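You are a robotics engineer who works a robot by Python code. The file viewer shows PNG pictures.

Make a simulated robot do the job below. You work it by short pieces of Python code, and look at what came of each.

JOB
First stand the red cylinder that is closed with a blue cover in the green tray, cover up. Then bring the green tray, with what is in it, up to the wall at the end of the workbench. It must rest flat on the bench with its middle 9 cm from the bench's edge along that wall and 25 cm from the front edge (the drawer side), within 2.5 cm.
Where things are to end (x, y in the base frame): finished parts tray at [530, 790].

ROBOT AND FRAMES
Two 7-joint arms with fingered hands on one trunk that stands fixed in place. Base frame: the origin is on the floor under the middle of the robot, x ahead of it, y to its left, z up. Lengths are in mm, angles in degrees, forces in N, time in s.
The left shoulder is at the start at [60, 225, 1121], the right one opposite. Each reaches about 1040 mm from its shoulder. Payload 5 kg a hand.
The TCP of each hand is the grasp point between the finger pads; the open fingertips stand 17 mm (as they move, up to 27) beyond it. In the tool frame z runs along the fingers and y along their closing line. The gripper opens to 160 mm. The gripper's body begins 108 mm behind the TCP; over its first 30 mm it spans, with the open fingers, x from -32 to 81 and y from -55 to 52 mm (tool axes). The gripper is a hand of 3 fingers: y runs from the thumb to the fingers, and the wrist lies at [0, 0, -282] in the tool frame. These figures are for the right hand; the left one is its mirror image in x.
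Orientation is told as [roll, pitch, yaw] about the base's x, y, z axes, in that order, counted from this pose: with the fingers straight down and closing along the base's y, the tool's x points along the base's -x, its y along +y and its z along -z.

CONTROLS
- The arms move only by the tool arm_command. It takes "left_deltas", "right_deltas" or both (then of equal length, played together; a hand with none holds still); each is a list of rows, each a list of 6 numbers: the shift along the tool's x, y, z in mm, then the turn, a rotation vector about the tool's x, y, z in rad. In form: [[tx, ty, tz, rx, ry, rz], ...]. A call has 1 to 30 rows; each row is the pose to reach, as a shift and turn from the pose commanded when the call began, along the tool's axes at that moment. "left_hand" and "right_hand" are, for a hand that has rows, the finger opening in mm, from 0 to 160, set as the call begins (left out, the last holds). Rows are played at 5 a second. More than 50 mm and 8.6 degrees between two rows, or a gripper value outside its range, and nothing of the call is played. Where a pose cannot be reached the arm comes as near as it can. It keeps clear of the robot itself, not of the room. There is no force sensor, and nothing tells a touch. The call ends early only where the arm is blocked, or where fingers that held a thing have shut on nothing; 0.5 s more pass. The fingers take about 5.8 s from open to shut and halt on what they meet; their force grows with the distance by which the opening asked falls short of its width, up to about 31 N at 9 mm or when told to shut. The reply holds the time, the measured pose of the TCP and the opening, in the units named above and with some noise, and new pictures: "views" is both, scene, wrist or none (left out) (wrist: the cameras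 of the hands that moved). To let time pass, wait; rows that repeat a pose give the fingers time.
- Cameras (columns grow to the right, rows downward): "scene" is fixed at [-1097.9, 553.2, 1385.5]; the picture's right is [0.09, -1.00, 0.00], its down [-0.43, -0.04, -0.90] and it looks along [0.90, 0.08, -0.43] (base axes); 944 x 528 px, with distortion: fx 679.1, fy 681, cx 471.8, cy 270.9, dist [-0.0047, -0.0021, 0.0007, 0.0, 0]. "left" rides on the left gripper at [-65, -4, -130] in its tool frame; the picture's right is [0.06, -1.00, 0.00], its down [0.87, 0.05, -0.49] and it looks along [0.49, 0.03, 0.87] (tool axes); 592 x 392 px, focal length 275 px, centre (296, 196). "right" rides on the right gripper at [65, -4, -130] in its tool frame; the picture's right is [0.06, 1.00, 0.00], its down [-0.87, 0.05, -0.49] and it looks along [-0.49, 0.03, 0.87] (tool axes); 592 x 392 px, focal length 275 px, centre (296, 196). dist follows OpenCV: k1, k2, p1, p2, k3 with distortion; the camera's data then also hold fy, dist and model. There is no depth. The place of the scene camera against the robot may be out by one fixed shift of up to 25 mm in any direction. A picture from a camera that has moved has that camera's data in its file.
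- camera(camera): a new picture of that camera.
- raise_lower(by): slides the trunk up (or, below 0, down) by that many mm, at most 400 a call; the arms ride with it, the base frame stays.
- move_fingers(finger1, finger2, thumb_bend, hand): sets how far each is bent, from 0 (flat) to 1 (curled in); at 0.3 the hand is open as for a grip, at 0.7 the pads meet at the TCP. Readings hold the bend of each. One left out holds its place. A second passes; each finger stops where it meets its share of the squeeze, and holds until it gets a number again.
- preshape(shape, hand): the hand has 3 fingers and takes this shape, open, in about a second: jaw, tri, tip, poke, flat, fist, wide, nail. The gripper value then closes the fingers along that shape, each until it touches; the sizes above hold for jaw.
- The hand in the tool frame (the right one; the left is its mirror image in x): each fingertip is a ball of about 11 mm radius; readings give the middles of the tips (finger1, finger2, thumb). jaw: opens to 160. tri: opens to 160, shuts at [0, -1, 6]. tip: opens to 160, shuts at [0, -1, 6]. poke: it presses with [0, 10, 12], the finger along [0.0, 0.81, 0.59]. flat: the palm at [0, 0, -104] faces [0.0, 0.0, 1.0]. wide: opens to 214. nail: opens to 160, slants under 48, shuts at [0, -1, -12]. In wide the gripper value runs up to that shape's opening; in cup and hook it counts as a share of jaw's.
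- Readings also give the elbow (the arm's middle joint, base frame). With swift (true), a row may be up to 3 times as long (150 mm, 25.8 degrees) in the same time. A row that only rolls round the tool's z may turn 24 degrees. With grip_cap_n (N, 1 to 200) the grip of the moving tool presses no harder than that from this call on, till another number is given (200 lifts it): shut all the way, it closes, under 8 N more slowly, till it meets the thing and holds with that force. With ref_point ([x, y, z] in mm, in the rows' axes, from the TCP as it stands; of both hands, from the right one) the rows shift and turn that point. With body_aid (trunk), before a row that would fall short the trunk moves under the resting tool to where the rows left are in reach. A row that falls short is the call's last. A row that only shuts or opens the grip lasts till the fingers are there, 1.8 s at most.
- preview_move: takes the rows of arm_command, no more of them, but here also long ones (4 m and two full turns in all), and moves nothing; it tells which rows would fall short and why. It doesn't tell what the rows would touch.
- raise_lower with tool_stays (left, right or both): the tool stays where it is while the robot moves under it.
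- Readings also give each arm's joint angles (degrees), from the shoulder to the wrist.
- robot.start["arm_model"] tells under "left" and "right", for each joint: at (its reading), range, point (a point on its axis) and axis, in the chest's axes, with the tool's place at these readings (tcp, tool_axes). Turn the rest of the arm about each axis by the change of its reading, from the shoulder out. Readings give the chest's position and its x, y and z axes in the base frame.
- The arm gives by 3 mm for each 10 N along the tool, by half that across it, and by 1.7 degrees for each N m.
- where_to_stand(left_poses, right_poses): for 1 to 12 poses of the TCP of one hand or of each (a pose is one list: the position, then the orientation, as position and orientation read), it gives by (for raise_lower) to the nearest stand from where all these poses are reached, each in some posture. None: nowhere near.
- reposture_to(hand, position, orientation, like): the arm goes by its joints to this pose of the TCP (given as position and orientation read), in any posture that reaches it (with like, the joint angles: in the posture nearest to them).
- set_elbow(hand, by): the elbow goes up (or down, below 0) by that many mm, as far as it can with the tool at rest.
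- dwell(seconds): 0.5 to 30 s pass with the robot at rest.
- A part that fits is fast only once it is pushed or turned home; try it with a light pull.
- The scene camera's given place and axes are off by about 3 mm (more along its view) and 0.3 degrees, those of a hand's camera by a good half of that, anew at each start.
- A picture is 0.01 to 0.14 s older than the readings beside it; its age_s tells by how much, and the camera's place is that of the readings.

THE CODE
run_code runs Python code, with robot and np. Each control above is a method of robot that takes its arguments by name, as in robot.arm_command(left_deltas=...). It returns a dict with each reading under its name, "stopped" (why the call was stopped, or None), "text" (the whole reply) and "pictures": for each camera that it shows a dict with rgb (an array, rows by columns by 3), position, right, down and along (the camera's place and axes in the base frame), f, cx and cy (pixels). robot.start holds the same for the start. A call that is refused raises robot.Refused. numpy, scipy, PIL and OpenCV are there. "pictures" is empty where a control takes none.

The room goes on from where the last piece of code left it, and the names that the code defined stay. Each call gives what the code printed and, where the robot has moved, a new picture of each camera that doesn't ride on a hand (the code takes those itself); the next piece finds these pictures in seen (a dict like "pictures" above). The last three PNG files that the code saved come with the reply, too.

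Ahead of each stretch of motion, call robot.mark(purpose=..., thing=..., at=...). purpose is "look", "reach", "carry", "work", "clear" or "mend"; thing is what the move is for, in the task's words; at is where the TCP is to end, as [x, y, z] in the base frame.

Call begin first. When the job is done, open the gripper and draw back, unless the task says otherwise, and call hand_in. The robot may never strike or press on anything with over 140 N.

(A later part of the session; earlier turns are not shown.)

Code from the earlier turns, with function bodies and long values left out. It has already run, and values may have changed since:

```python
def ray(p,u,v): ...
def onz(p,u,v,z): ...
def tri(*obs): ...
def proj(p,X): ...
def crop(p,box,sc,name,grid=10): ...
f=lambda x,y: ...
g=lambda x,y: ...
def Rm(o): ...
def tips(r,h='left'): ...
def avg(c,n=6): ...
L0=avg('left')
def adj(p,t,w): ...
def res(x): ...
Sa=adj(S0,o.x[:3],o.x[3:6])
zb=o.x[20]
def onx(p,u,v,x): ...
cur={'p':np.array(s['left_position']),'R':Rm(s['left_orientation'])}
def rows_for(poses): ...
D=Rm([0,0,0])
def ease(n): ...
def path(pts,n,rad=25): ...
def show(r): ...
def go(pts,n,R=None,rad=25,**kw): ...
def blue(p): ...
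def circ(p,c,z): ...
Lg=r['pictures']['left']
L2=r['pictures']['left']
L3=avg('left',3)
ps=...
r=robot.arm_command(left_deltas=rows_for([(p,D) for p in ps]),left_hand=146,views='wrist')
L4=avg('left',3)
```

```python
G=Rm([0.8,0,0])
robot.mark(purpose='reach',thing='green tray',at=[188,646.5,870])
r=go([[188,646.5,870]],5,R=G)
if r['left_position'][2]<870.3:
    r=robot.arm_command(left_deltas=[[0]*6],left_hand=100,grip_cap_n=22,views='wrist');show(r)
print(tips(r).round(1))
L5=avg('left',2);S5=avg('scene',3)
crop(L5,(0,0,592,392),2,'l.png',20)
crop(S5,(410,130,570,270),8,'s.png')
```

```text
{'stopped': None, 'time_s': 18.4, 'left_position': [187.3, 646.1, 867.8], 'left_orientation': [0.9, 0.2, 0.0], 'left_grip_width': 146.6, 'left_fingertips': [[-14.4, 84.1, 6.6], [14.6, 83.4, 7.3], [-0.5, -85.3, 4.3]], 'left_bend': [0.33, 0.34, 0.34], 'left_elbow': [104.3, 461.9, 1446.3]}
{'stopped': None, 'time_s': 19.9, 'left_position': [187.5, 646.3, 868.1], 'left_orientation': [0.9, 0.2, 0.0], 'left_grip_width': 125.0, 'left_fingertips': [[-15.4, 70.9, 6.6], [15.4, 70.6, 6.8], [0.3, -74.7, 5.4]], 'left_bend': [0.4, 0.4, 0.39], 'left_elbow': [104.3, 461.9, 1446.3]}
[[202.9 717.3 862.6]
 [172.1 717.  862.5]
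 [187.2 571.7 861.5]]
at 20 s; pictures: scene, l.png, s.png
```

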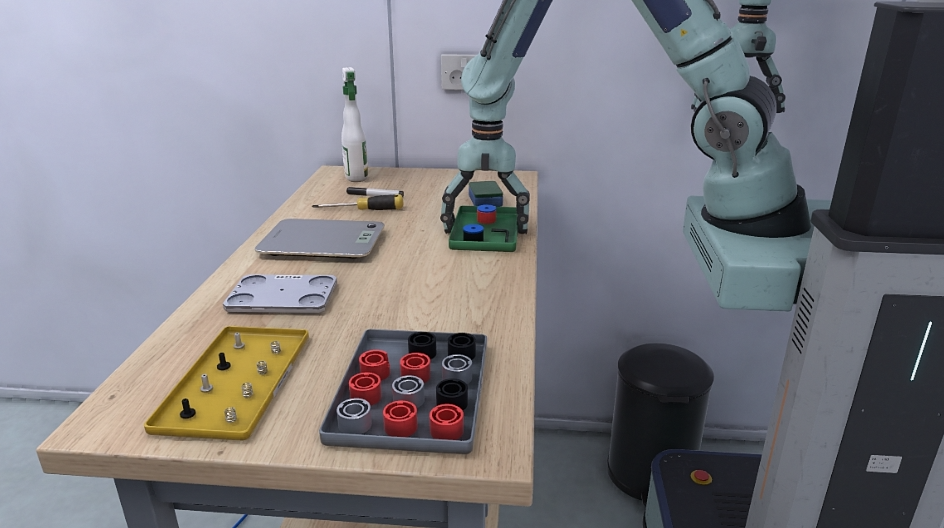

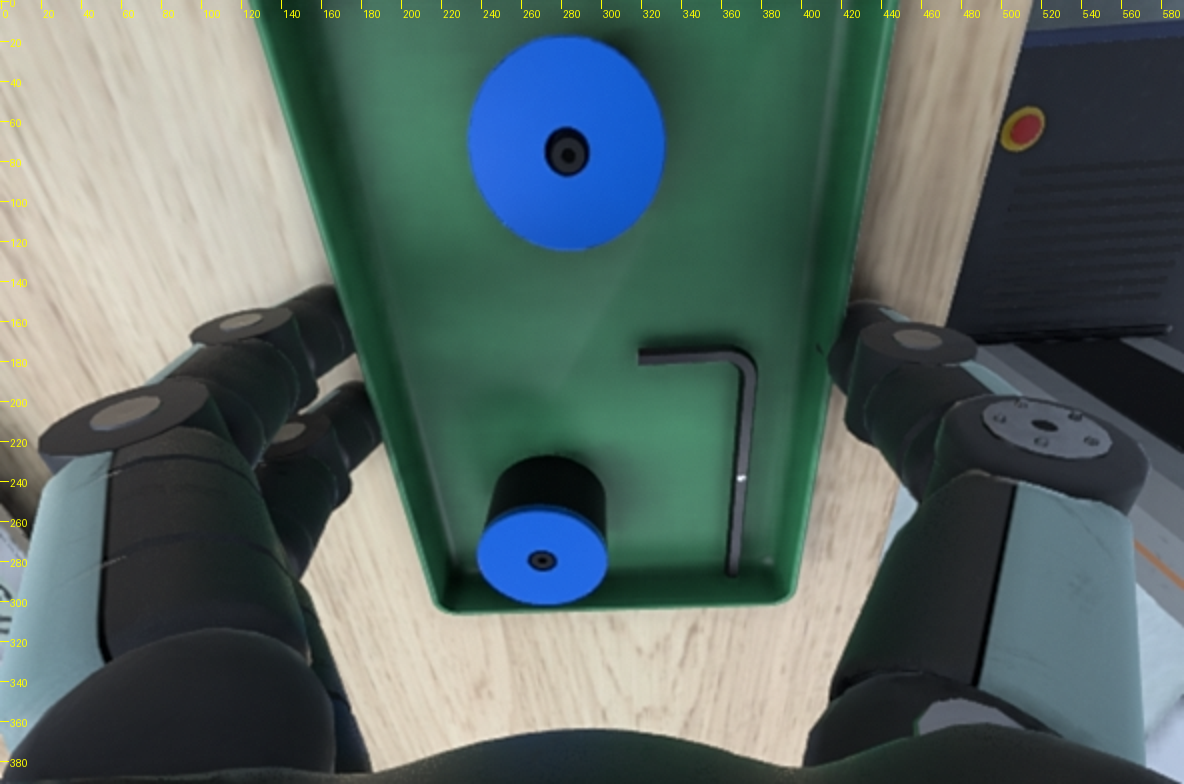

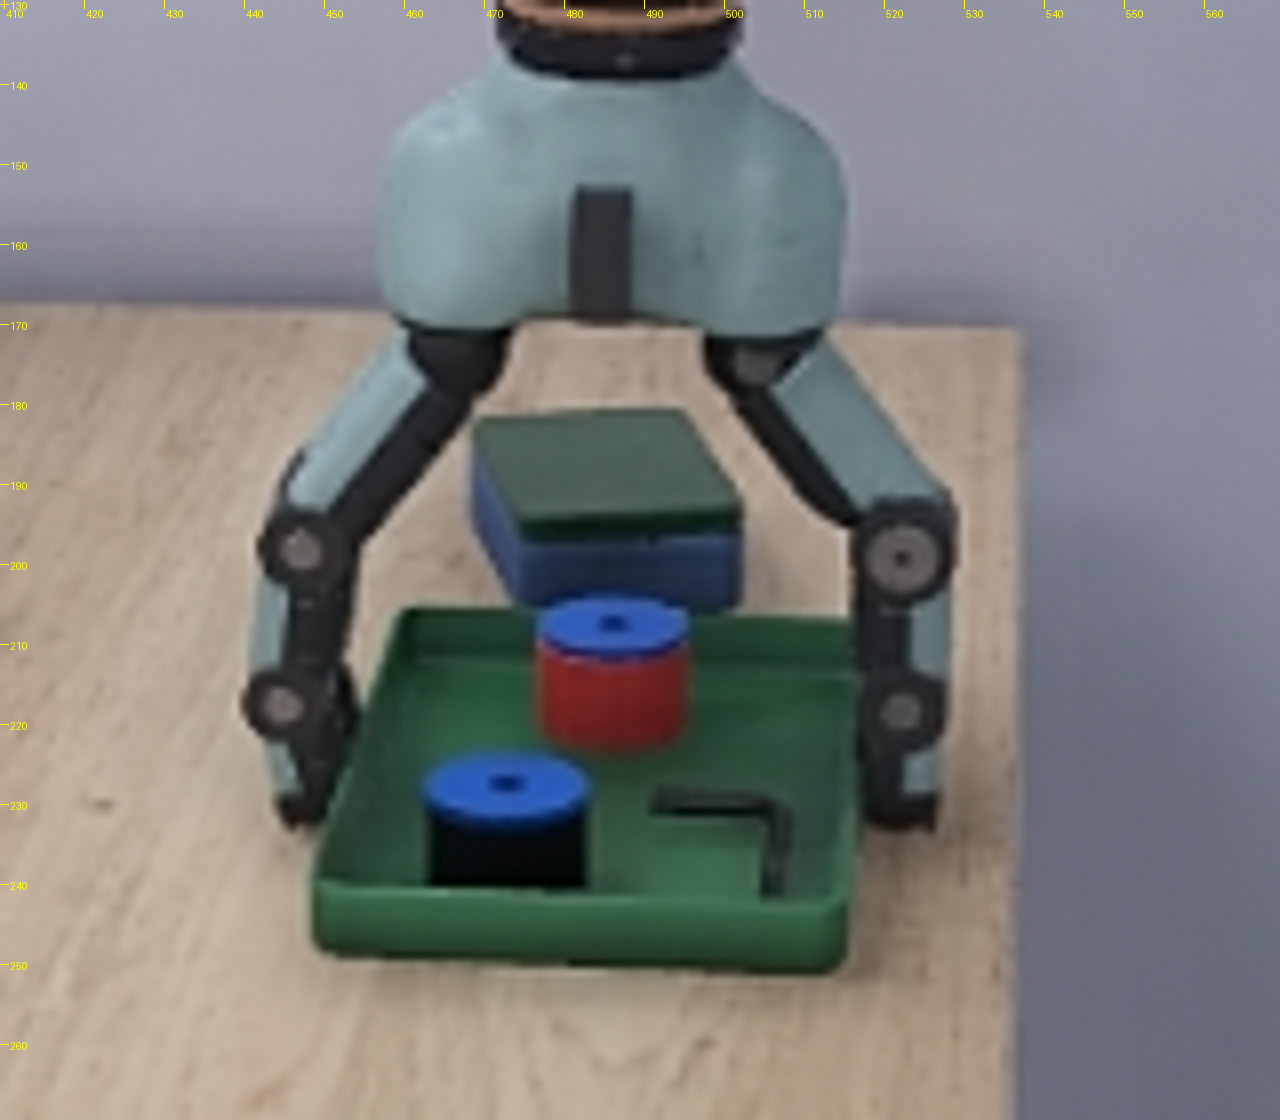

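```python
robot.mark(purpose='carry',thing='green tray with what is in it',at=[522,790,870])
r=go([[188,646.5,925]],8,views='wrist')
L6=avg('left',2)
for p in (L5,L6): print([(c.mean(0).round(1),len(c)) for c in blue(p)])
crop(L6,(0,0,592,392),2,'l.png',20)
crop(avg('scene',3),(410,120,570,260),8,'s.png')
```

```text
{'stopped': None, 'time_s': 21.8, 'left_position': [188.4, 646.5, 923.6], 'left_orientation': [1.0, 0.1, 0.0], 'left_grip_width': 124.6, 'left_fingertips': [[-15.4, 70.9, 6.6], [15.4, 70.6, 6.8], [0.3, -74.7, 5.4]], 'left_bend': [0.4, 0.4, 0.39], 'left_elbow': [88.1, 426.8, 1469.7]}
[(array([270.7, 278. ]), 163), (array([283. ,  70.9]), 292)]
[(array([271.2, 277.7]), 163), (array([283.6,  70.8]), 291)]
at 22 s; pictures: scene, l.png, s.png
```

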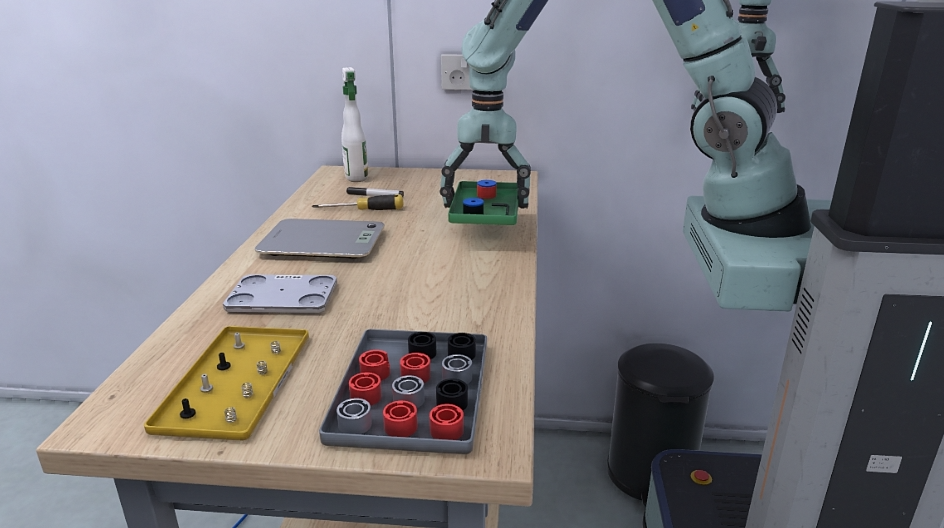

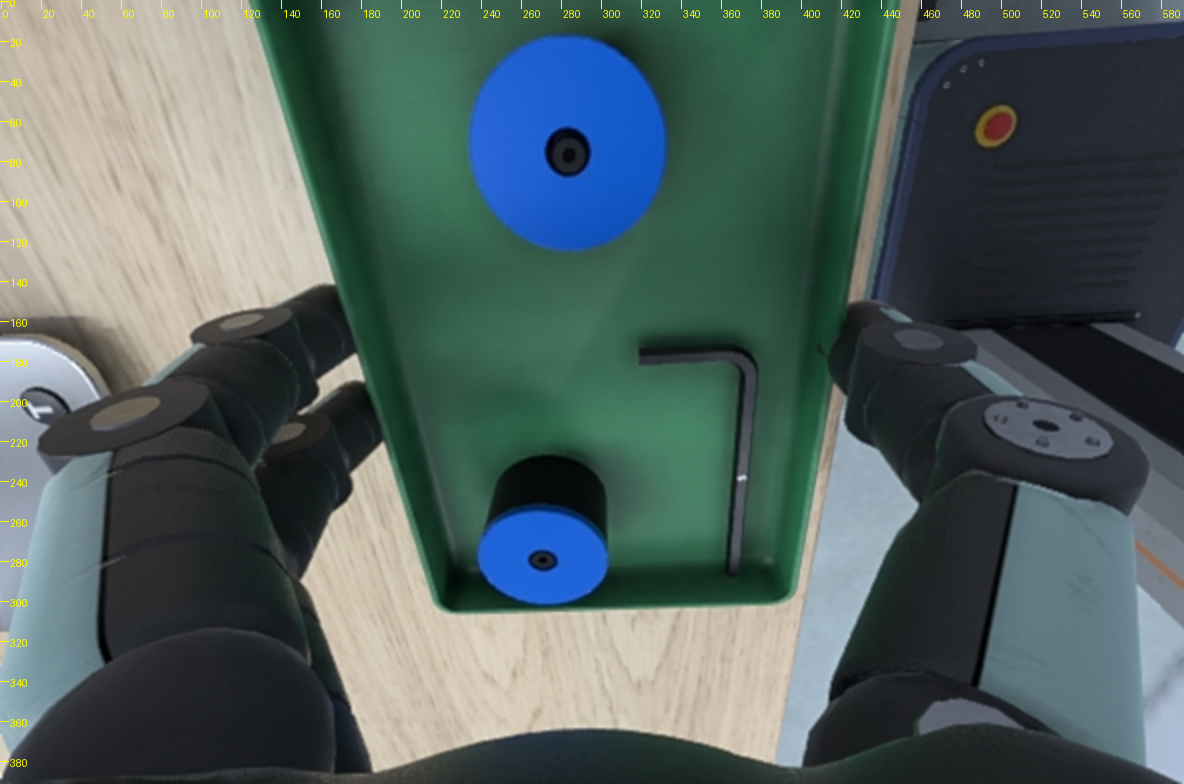

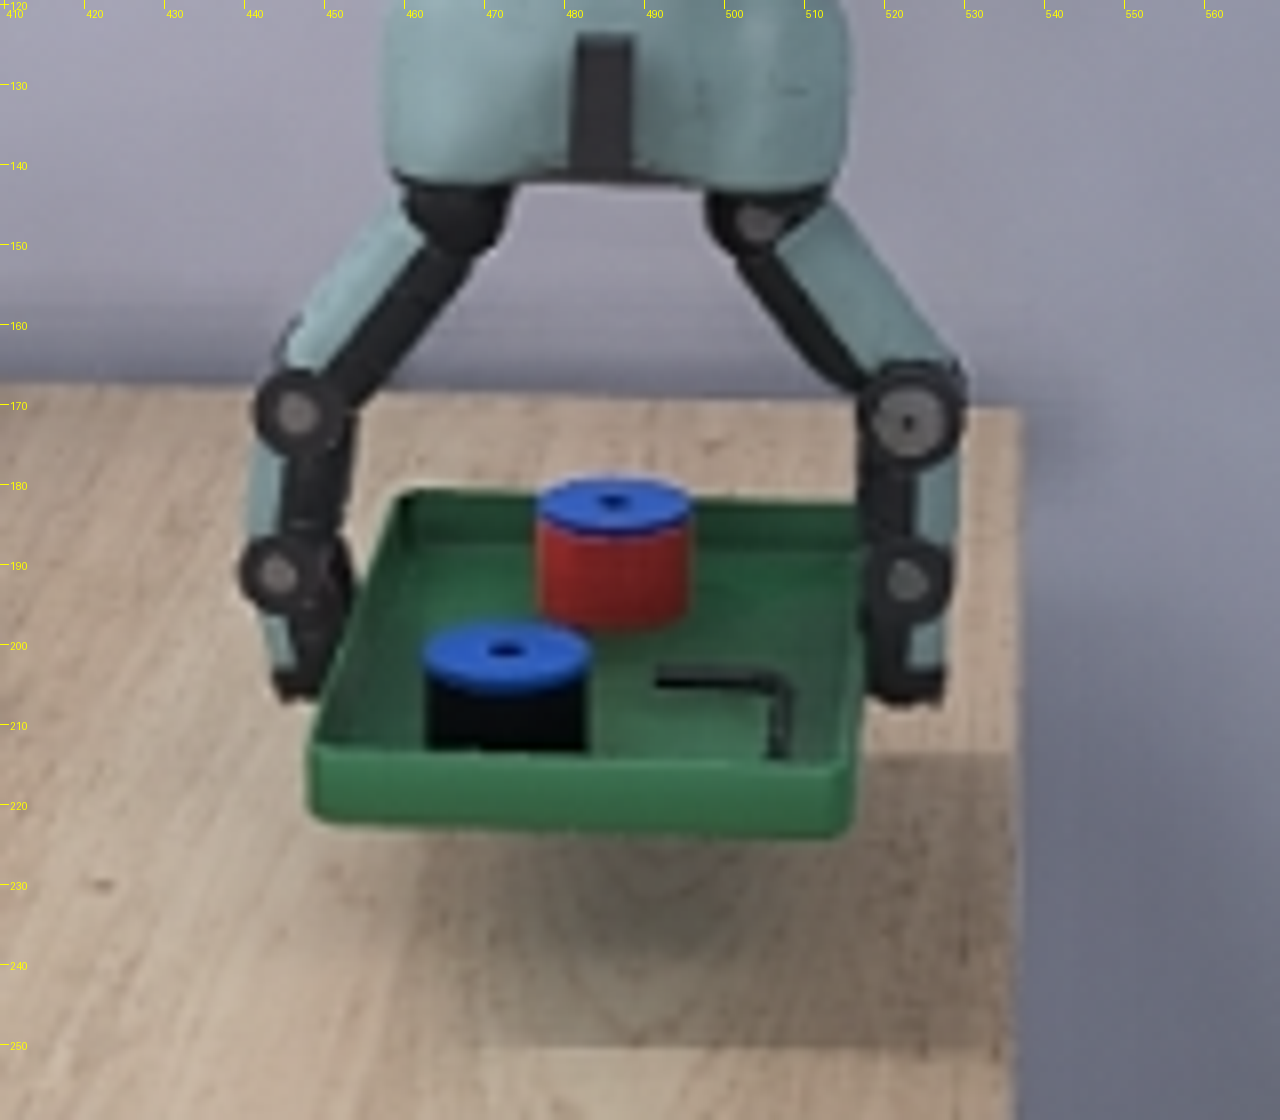

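```python
r=go([[522,790.5,925],[522,790.5,870]],28,rad=22,views='wrist')
L7=avg('left',2);S7=avg('scene',3)
for p in (L5,L7): print([(c.mean(0).round(1),len(c)) for c in blue(p)])
crop(L7,(0,0,592,392),2,'l.png',20)
crop(S7,(350,100,510,220),8,'s.png')
```

```text
{'stopped': None, 'time_s': 27.8, 'left_position': [522.5, 790.6, 869.0], 'left_orientation': [0.9, 0.1, 0.0], 'left_grip_width': 124.5, 'left_fingertips': [[-15.4, 70.9, 6.6], [15.4, 70.6, 6.8], [0.3, -74.7, 5.4]], 'left_bend': [0.4, 0.4, 0.39], 'left_elbow': [288.4, 533.4, 1243.7]}
[(array([270.7, 278. ]), 163), (array([283. ,  70.9]), 292)]
[(array([271.2, 278.1]), 161), (array([283.5,  70.9]), 290)]
at 28 s; pictures: scene, l.png, s.png
```

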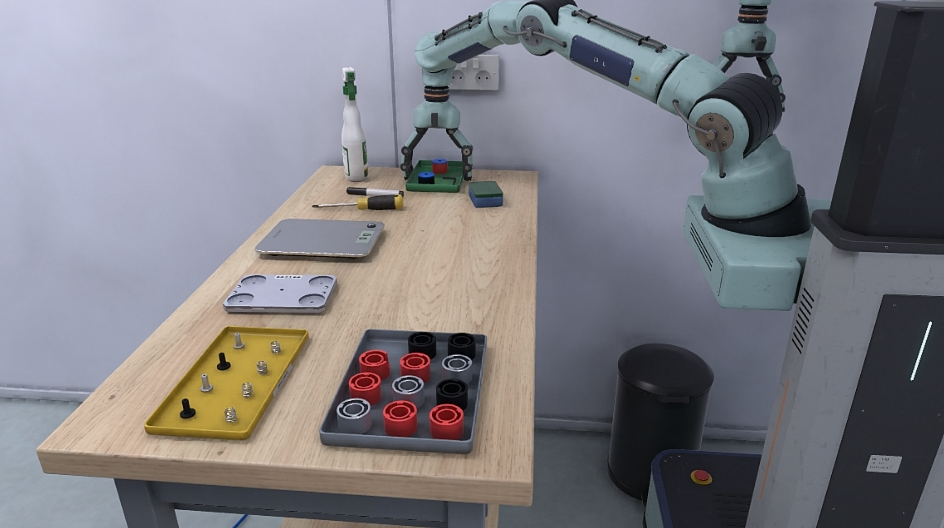

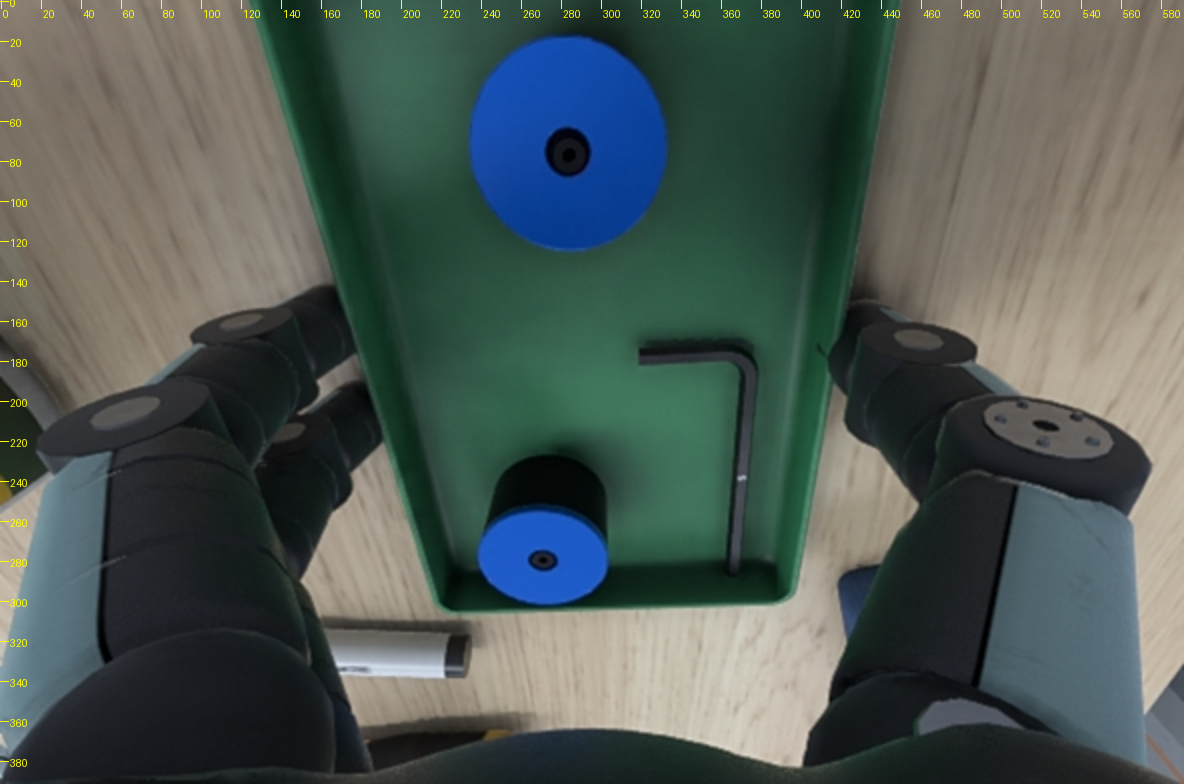

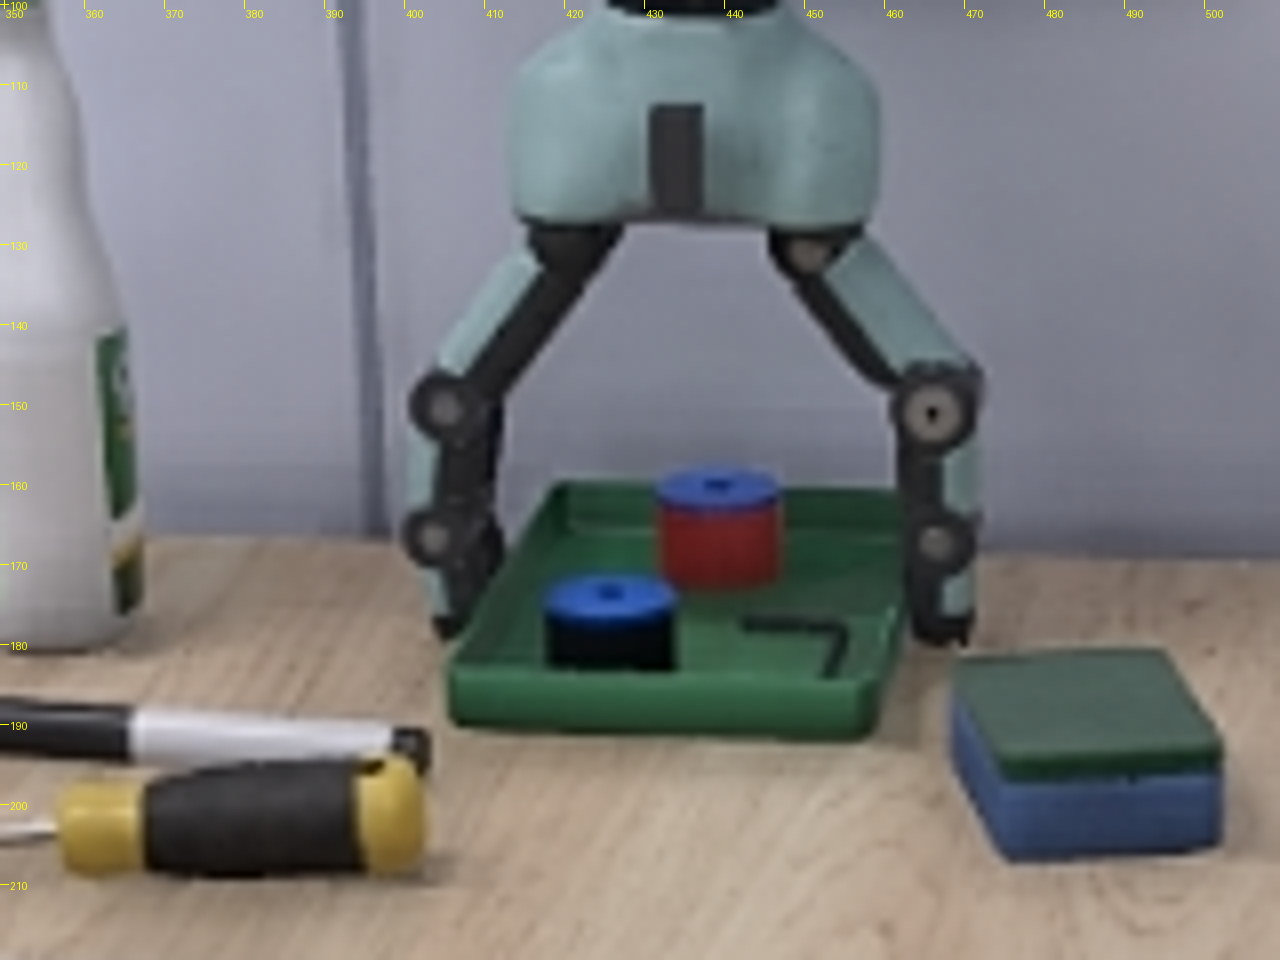

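```python
robot.mark(purpose='clear',thing='green tray',at=[450,760,1030])
r=go([[522,790.5,869.3]],1,left_hand=146)
if r['left_grip_width']>140:
    r=go([[522,790.5,935],[450,760,1030]],11,R=D,rad=30,views='wrist')
L8=avg('left',2);S8=avg('scene',4)
crop(L8,(0,0,592,392),2,'l.png',20)
crop(S8,(340,130,550,220),7,'s.png')
```

```text
{'stopped': None, 'time_s': 29.2, 'left_position': [521.1, 788.9, 868.9], 'left_orientation': [0.9, 0.2, 0.0], 'left_grip_width': 146.6, 'left_fingertips': [[-15.7, 84.0, 7.2], [14.8, 83.4, 6.6], [-0.1, -85.0, 4.5]], 'left_bend': [0.34, 0.34, 0.34], 'left_elbow': [288.4, 533.4, 1243.7]}
{'stopped': None, 'time_s': 31.7, 'left_position': [448.8, 760.3, 1029.1], 'left_orientation': [0.3, -0.3, -0.1], 'left_grip_width': 146.7, 'left_fingertips': [[-15.7, 84.0, 7.2], [14.8, 83.4, 6.6], [-0.1, -85.0, 4.5]], 'left_bend': [0.34, 0.34, 0.34], 'left_elbow': [214.3, 495.9, 1376.5]}
at 32 s; pictures: scene, l.png, s.png
```

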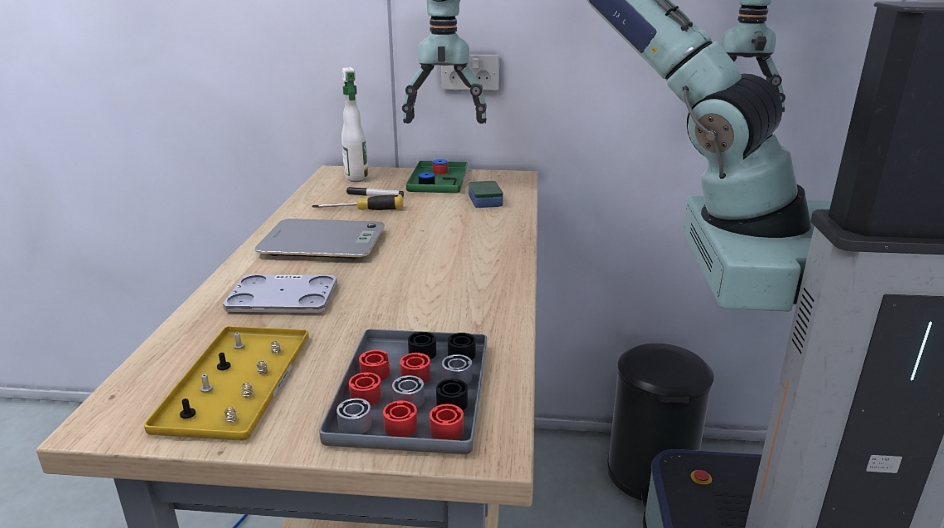

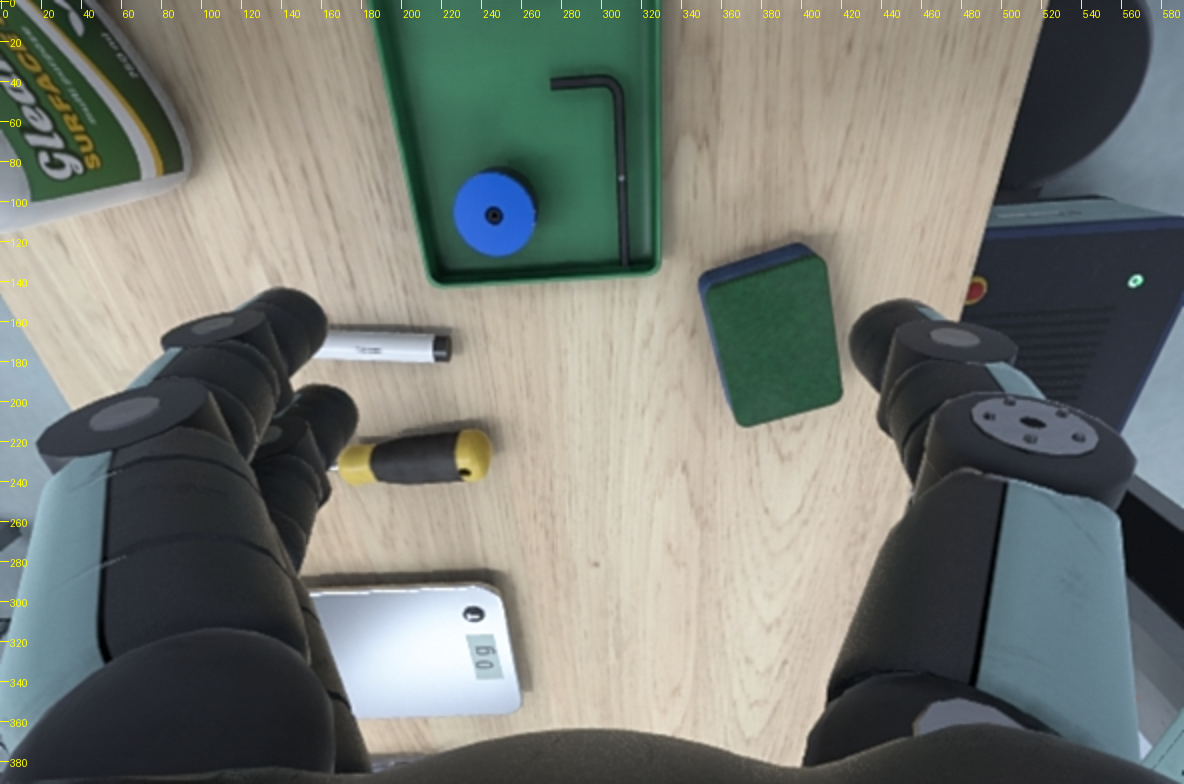

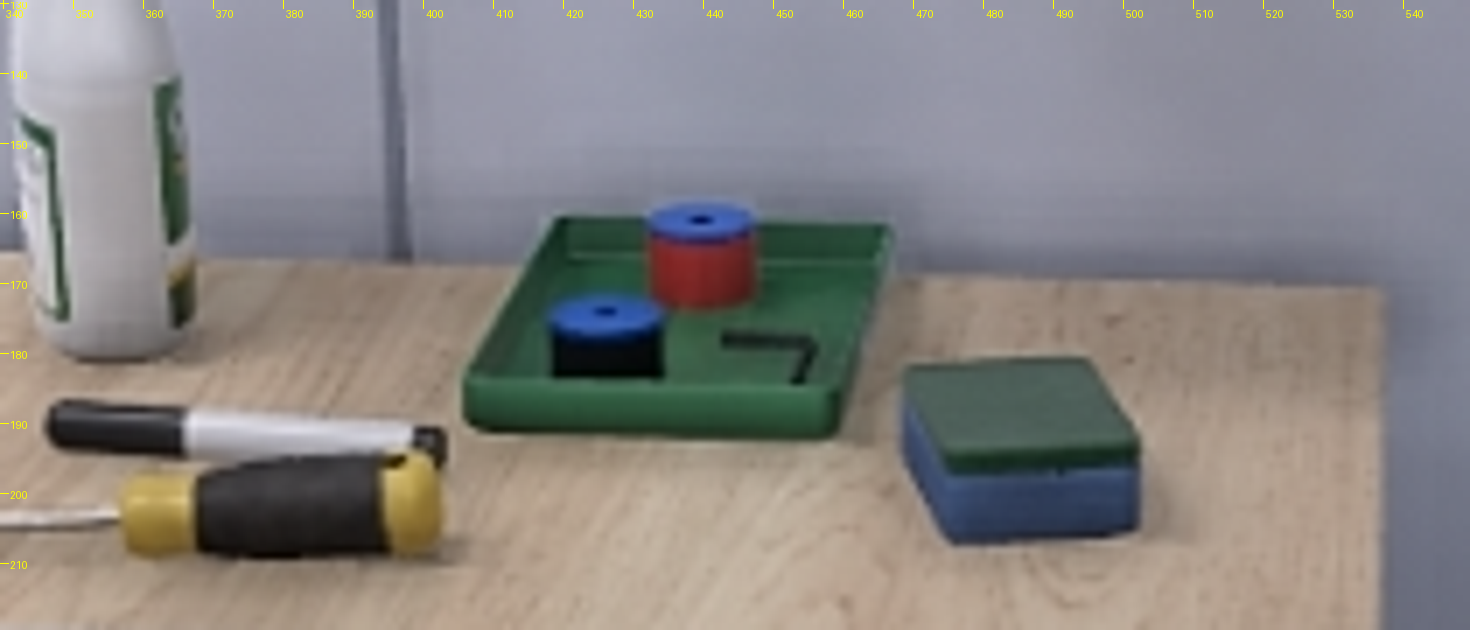

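```python
a=onz(L8,213,143.5,869);b=onz(L8,330.5,137,869);print(a.round(1),b.round(1),'centre',((a+b)/2+[96,0,0]).round(1))
print('front edge',onz(L8,520,0,850).round(1),onz(L8,481,148,850).round(1))
C=np.array([onz(Sa,*uv,870) for uv in [(418.3,160.3),(467,161.6),(459.5,184.7),(405.3,183)]]);print(C.round(0),C.mean(0).round(1))
print('end edge',onz(Sa,480,169,zb).round(1))
```

```text
[422.9 853.7 869. ] [422.4 725.5 869. ] centre [518.7 789.6 869. ]
front edge [534.7 549.8 850. ] [392.4 547.7 850. ]
[[622. 852. 870.]
 [622. 724. 870.]
 [430. 723. 870.]
 [432. 853. 870.]] [526.6 788.  870. ]
end edge [619.3 689.5 851.8]
at 32 s; pictures: none, as the robot has not moved
```

Request:
hand_in()

```text
Handed in.
```

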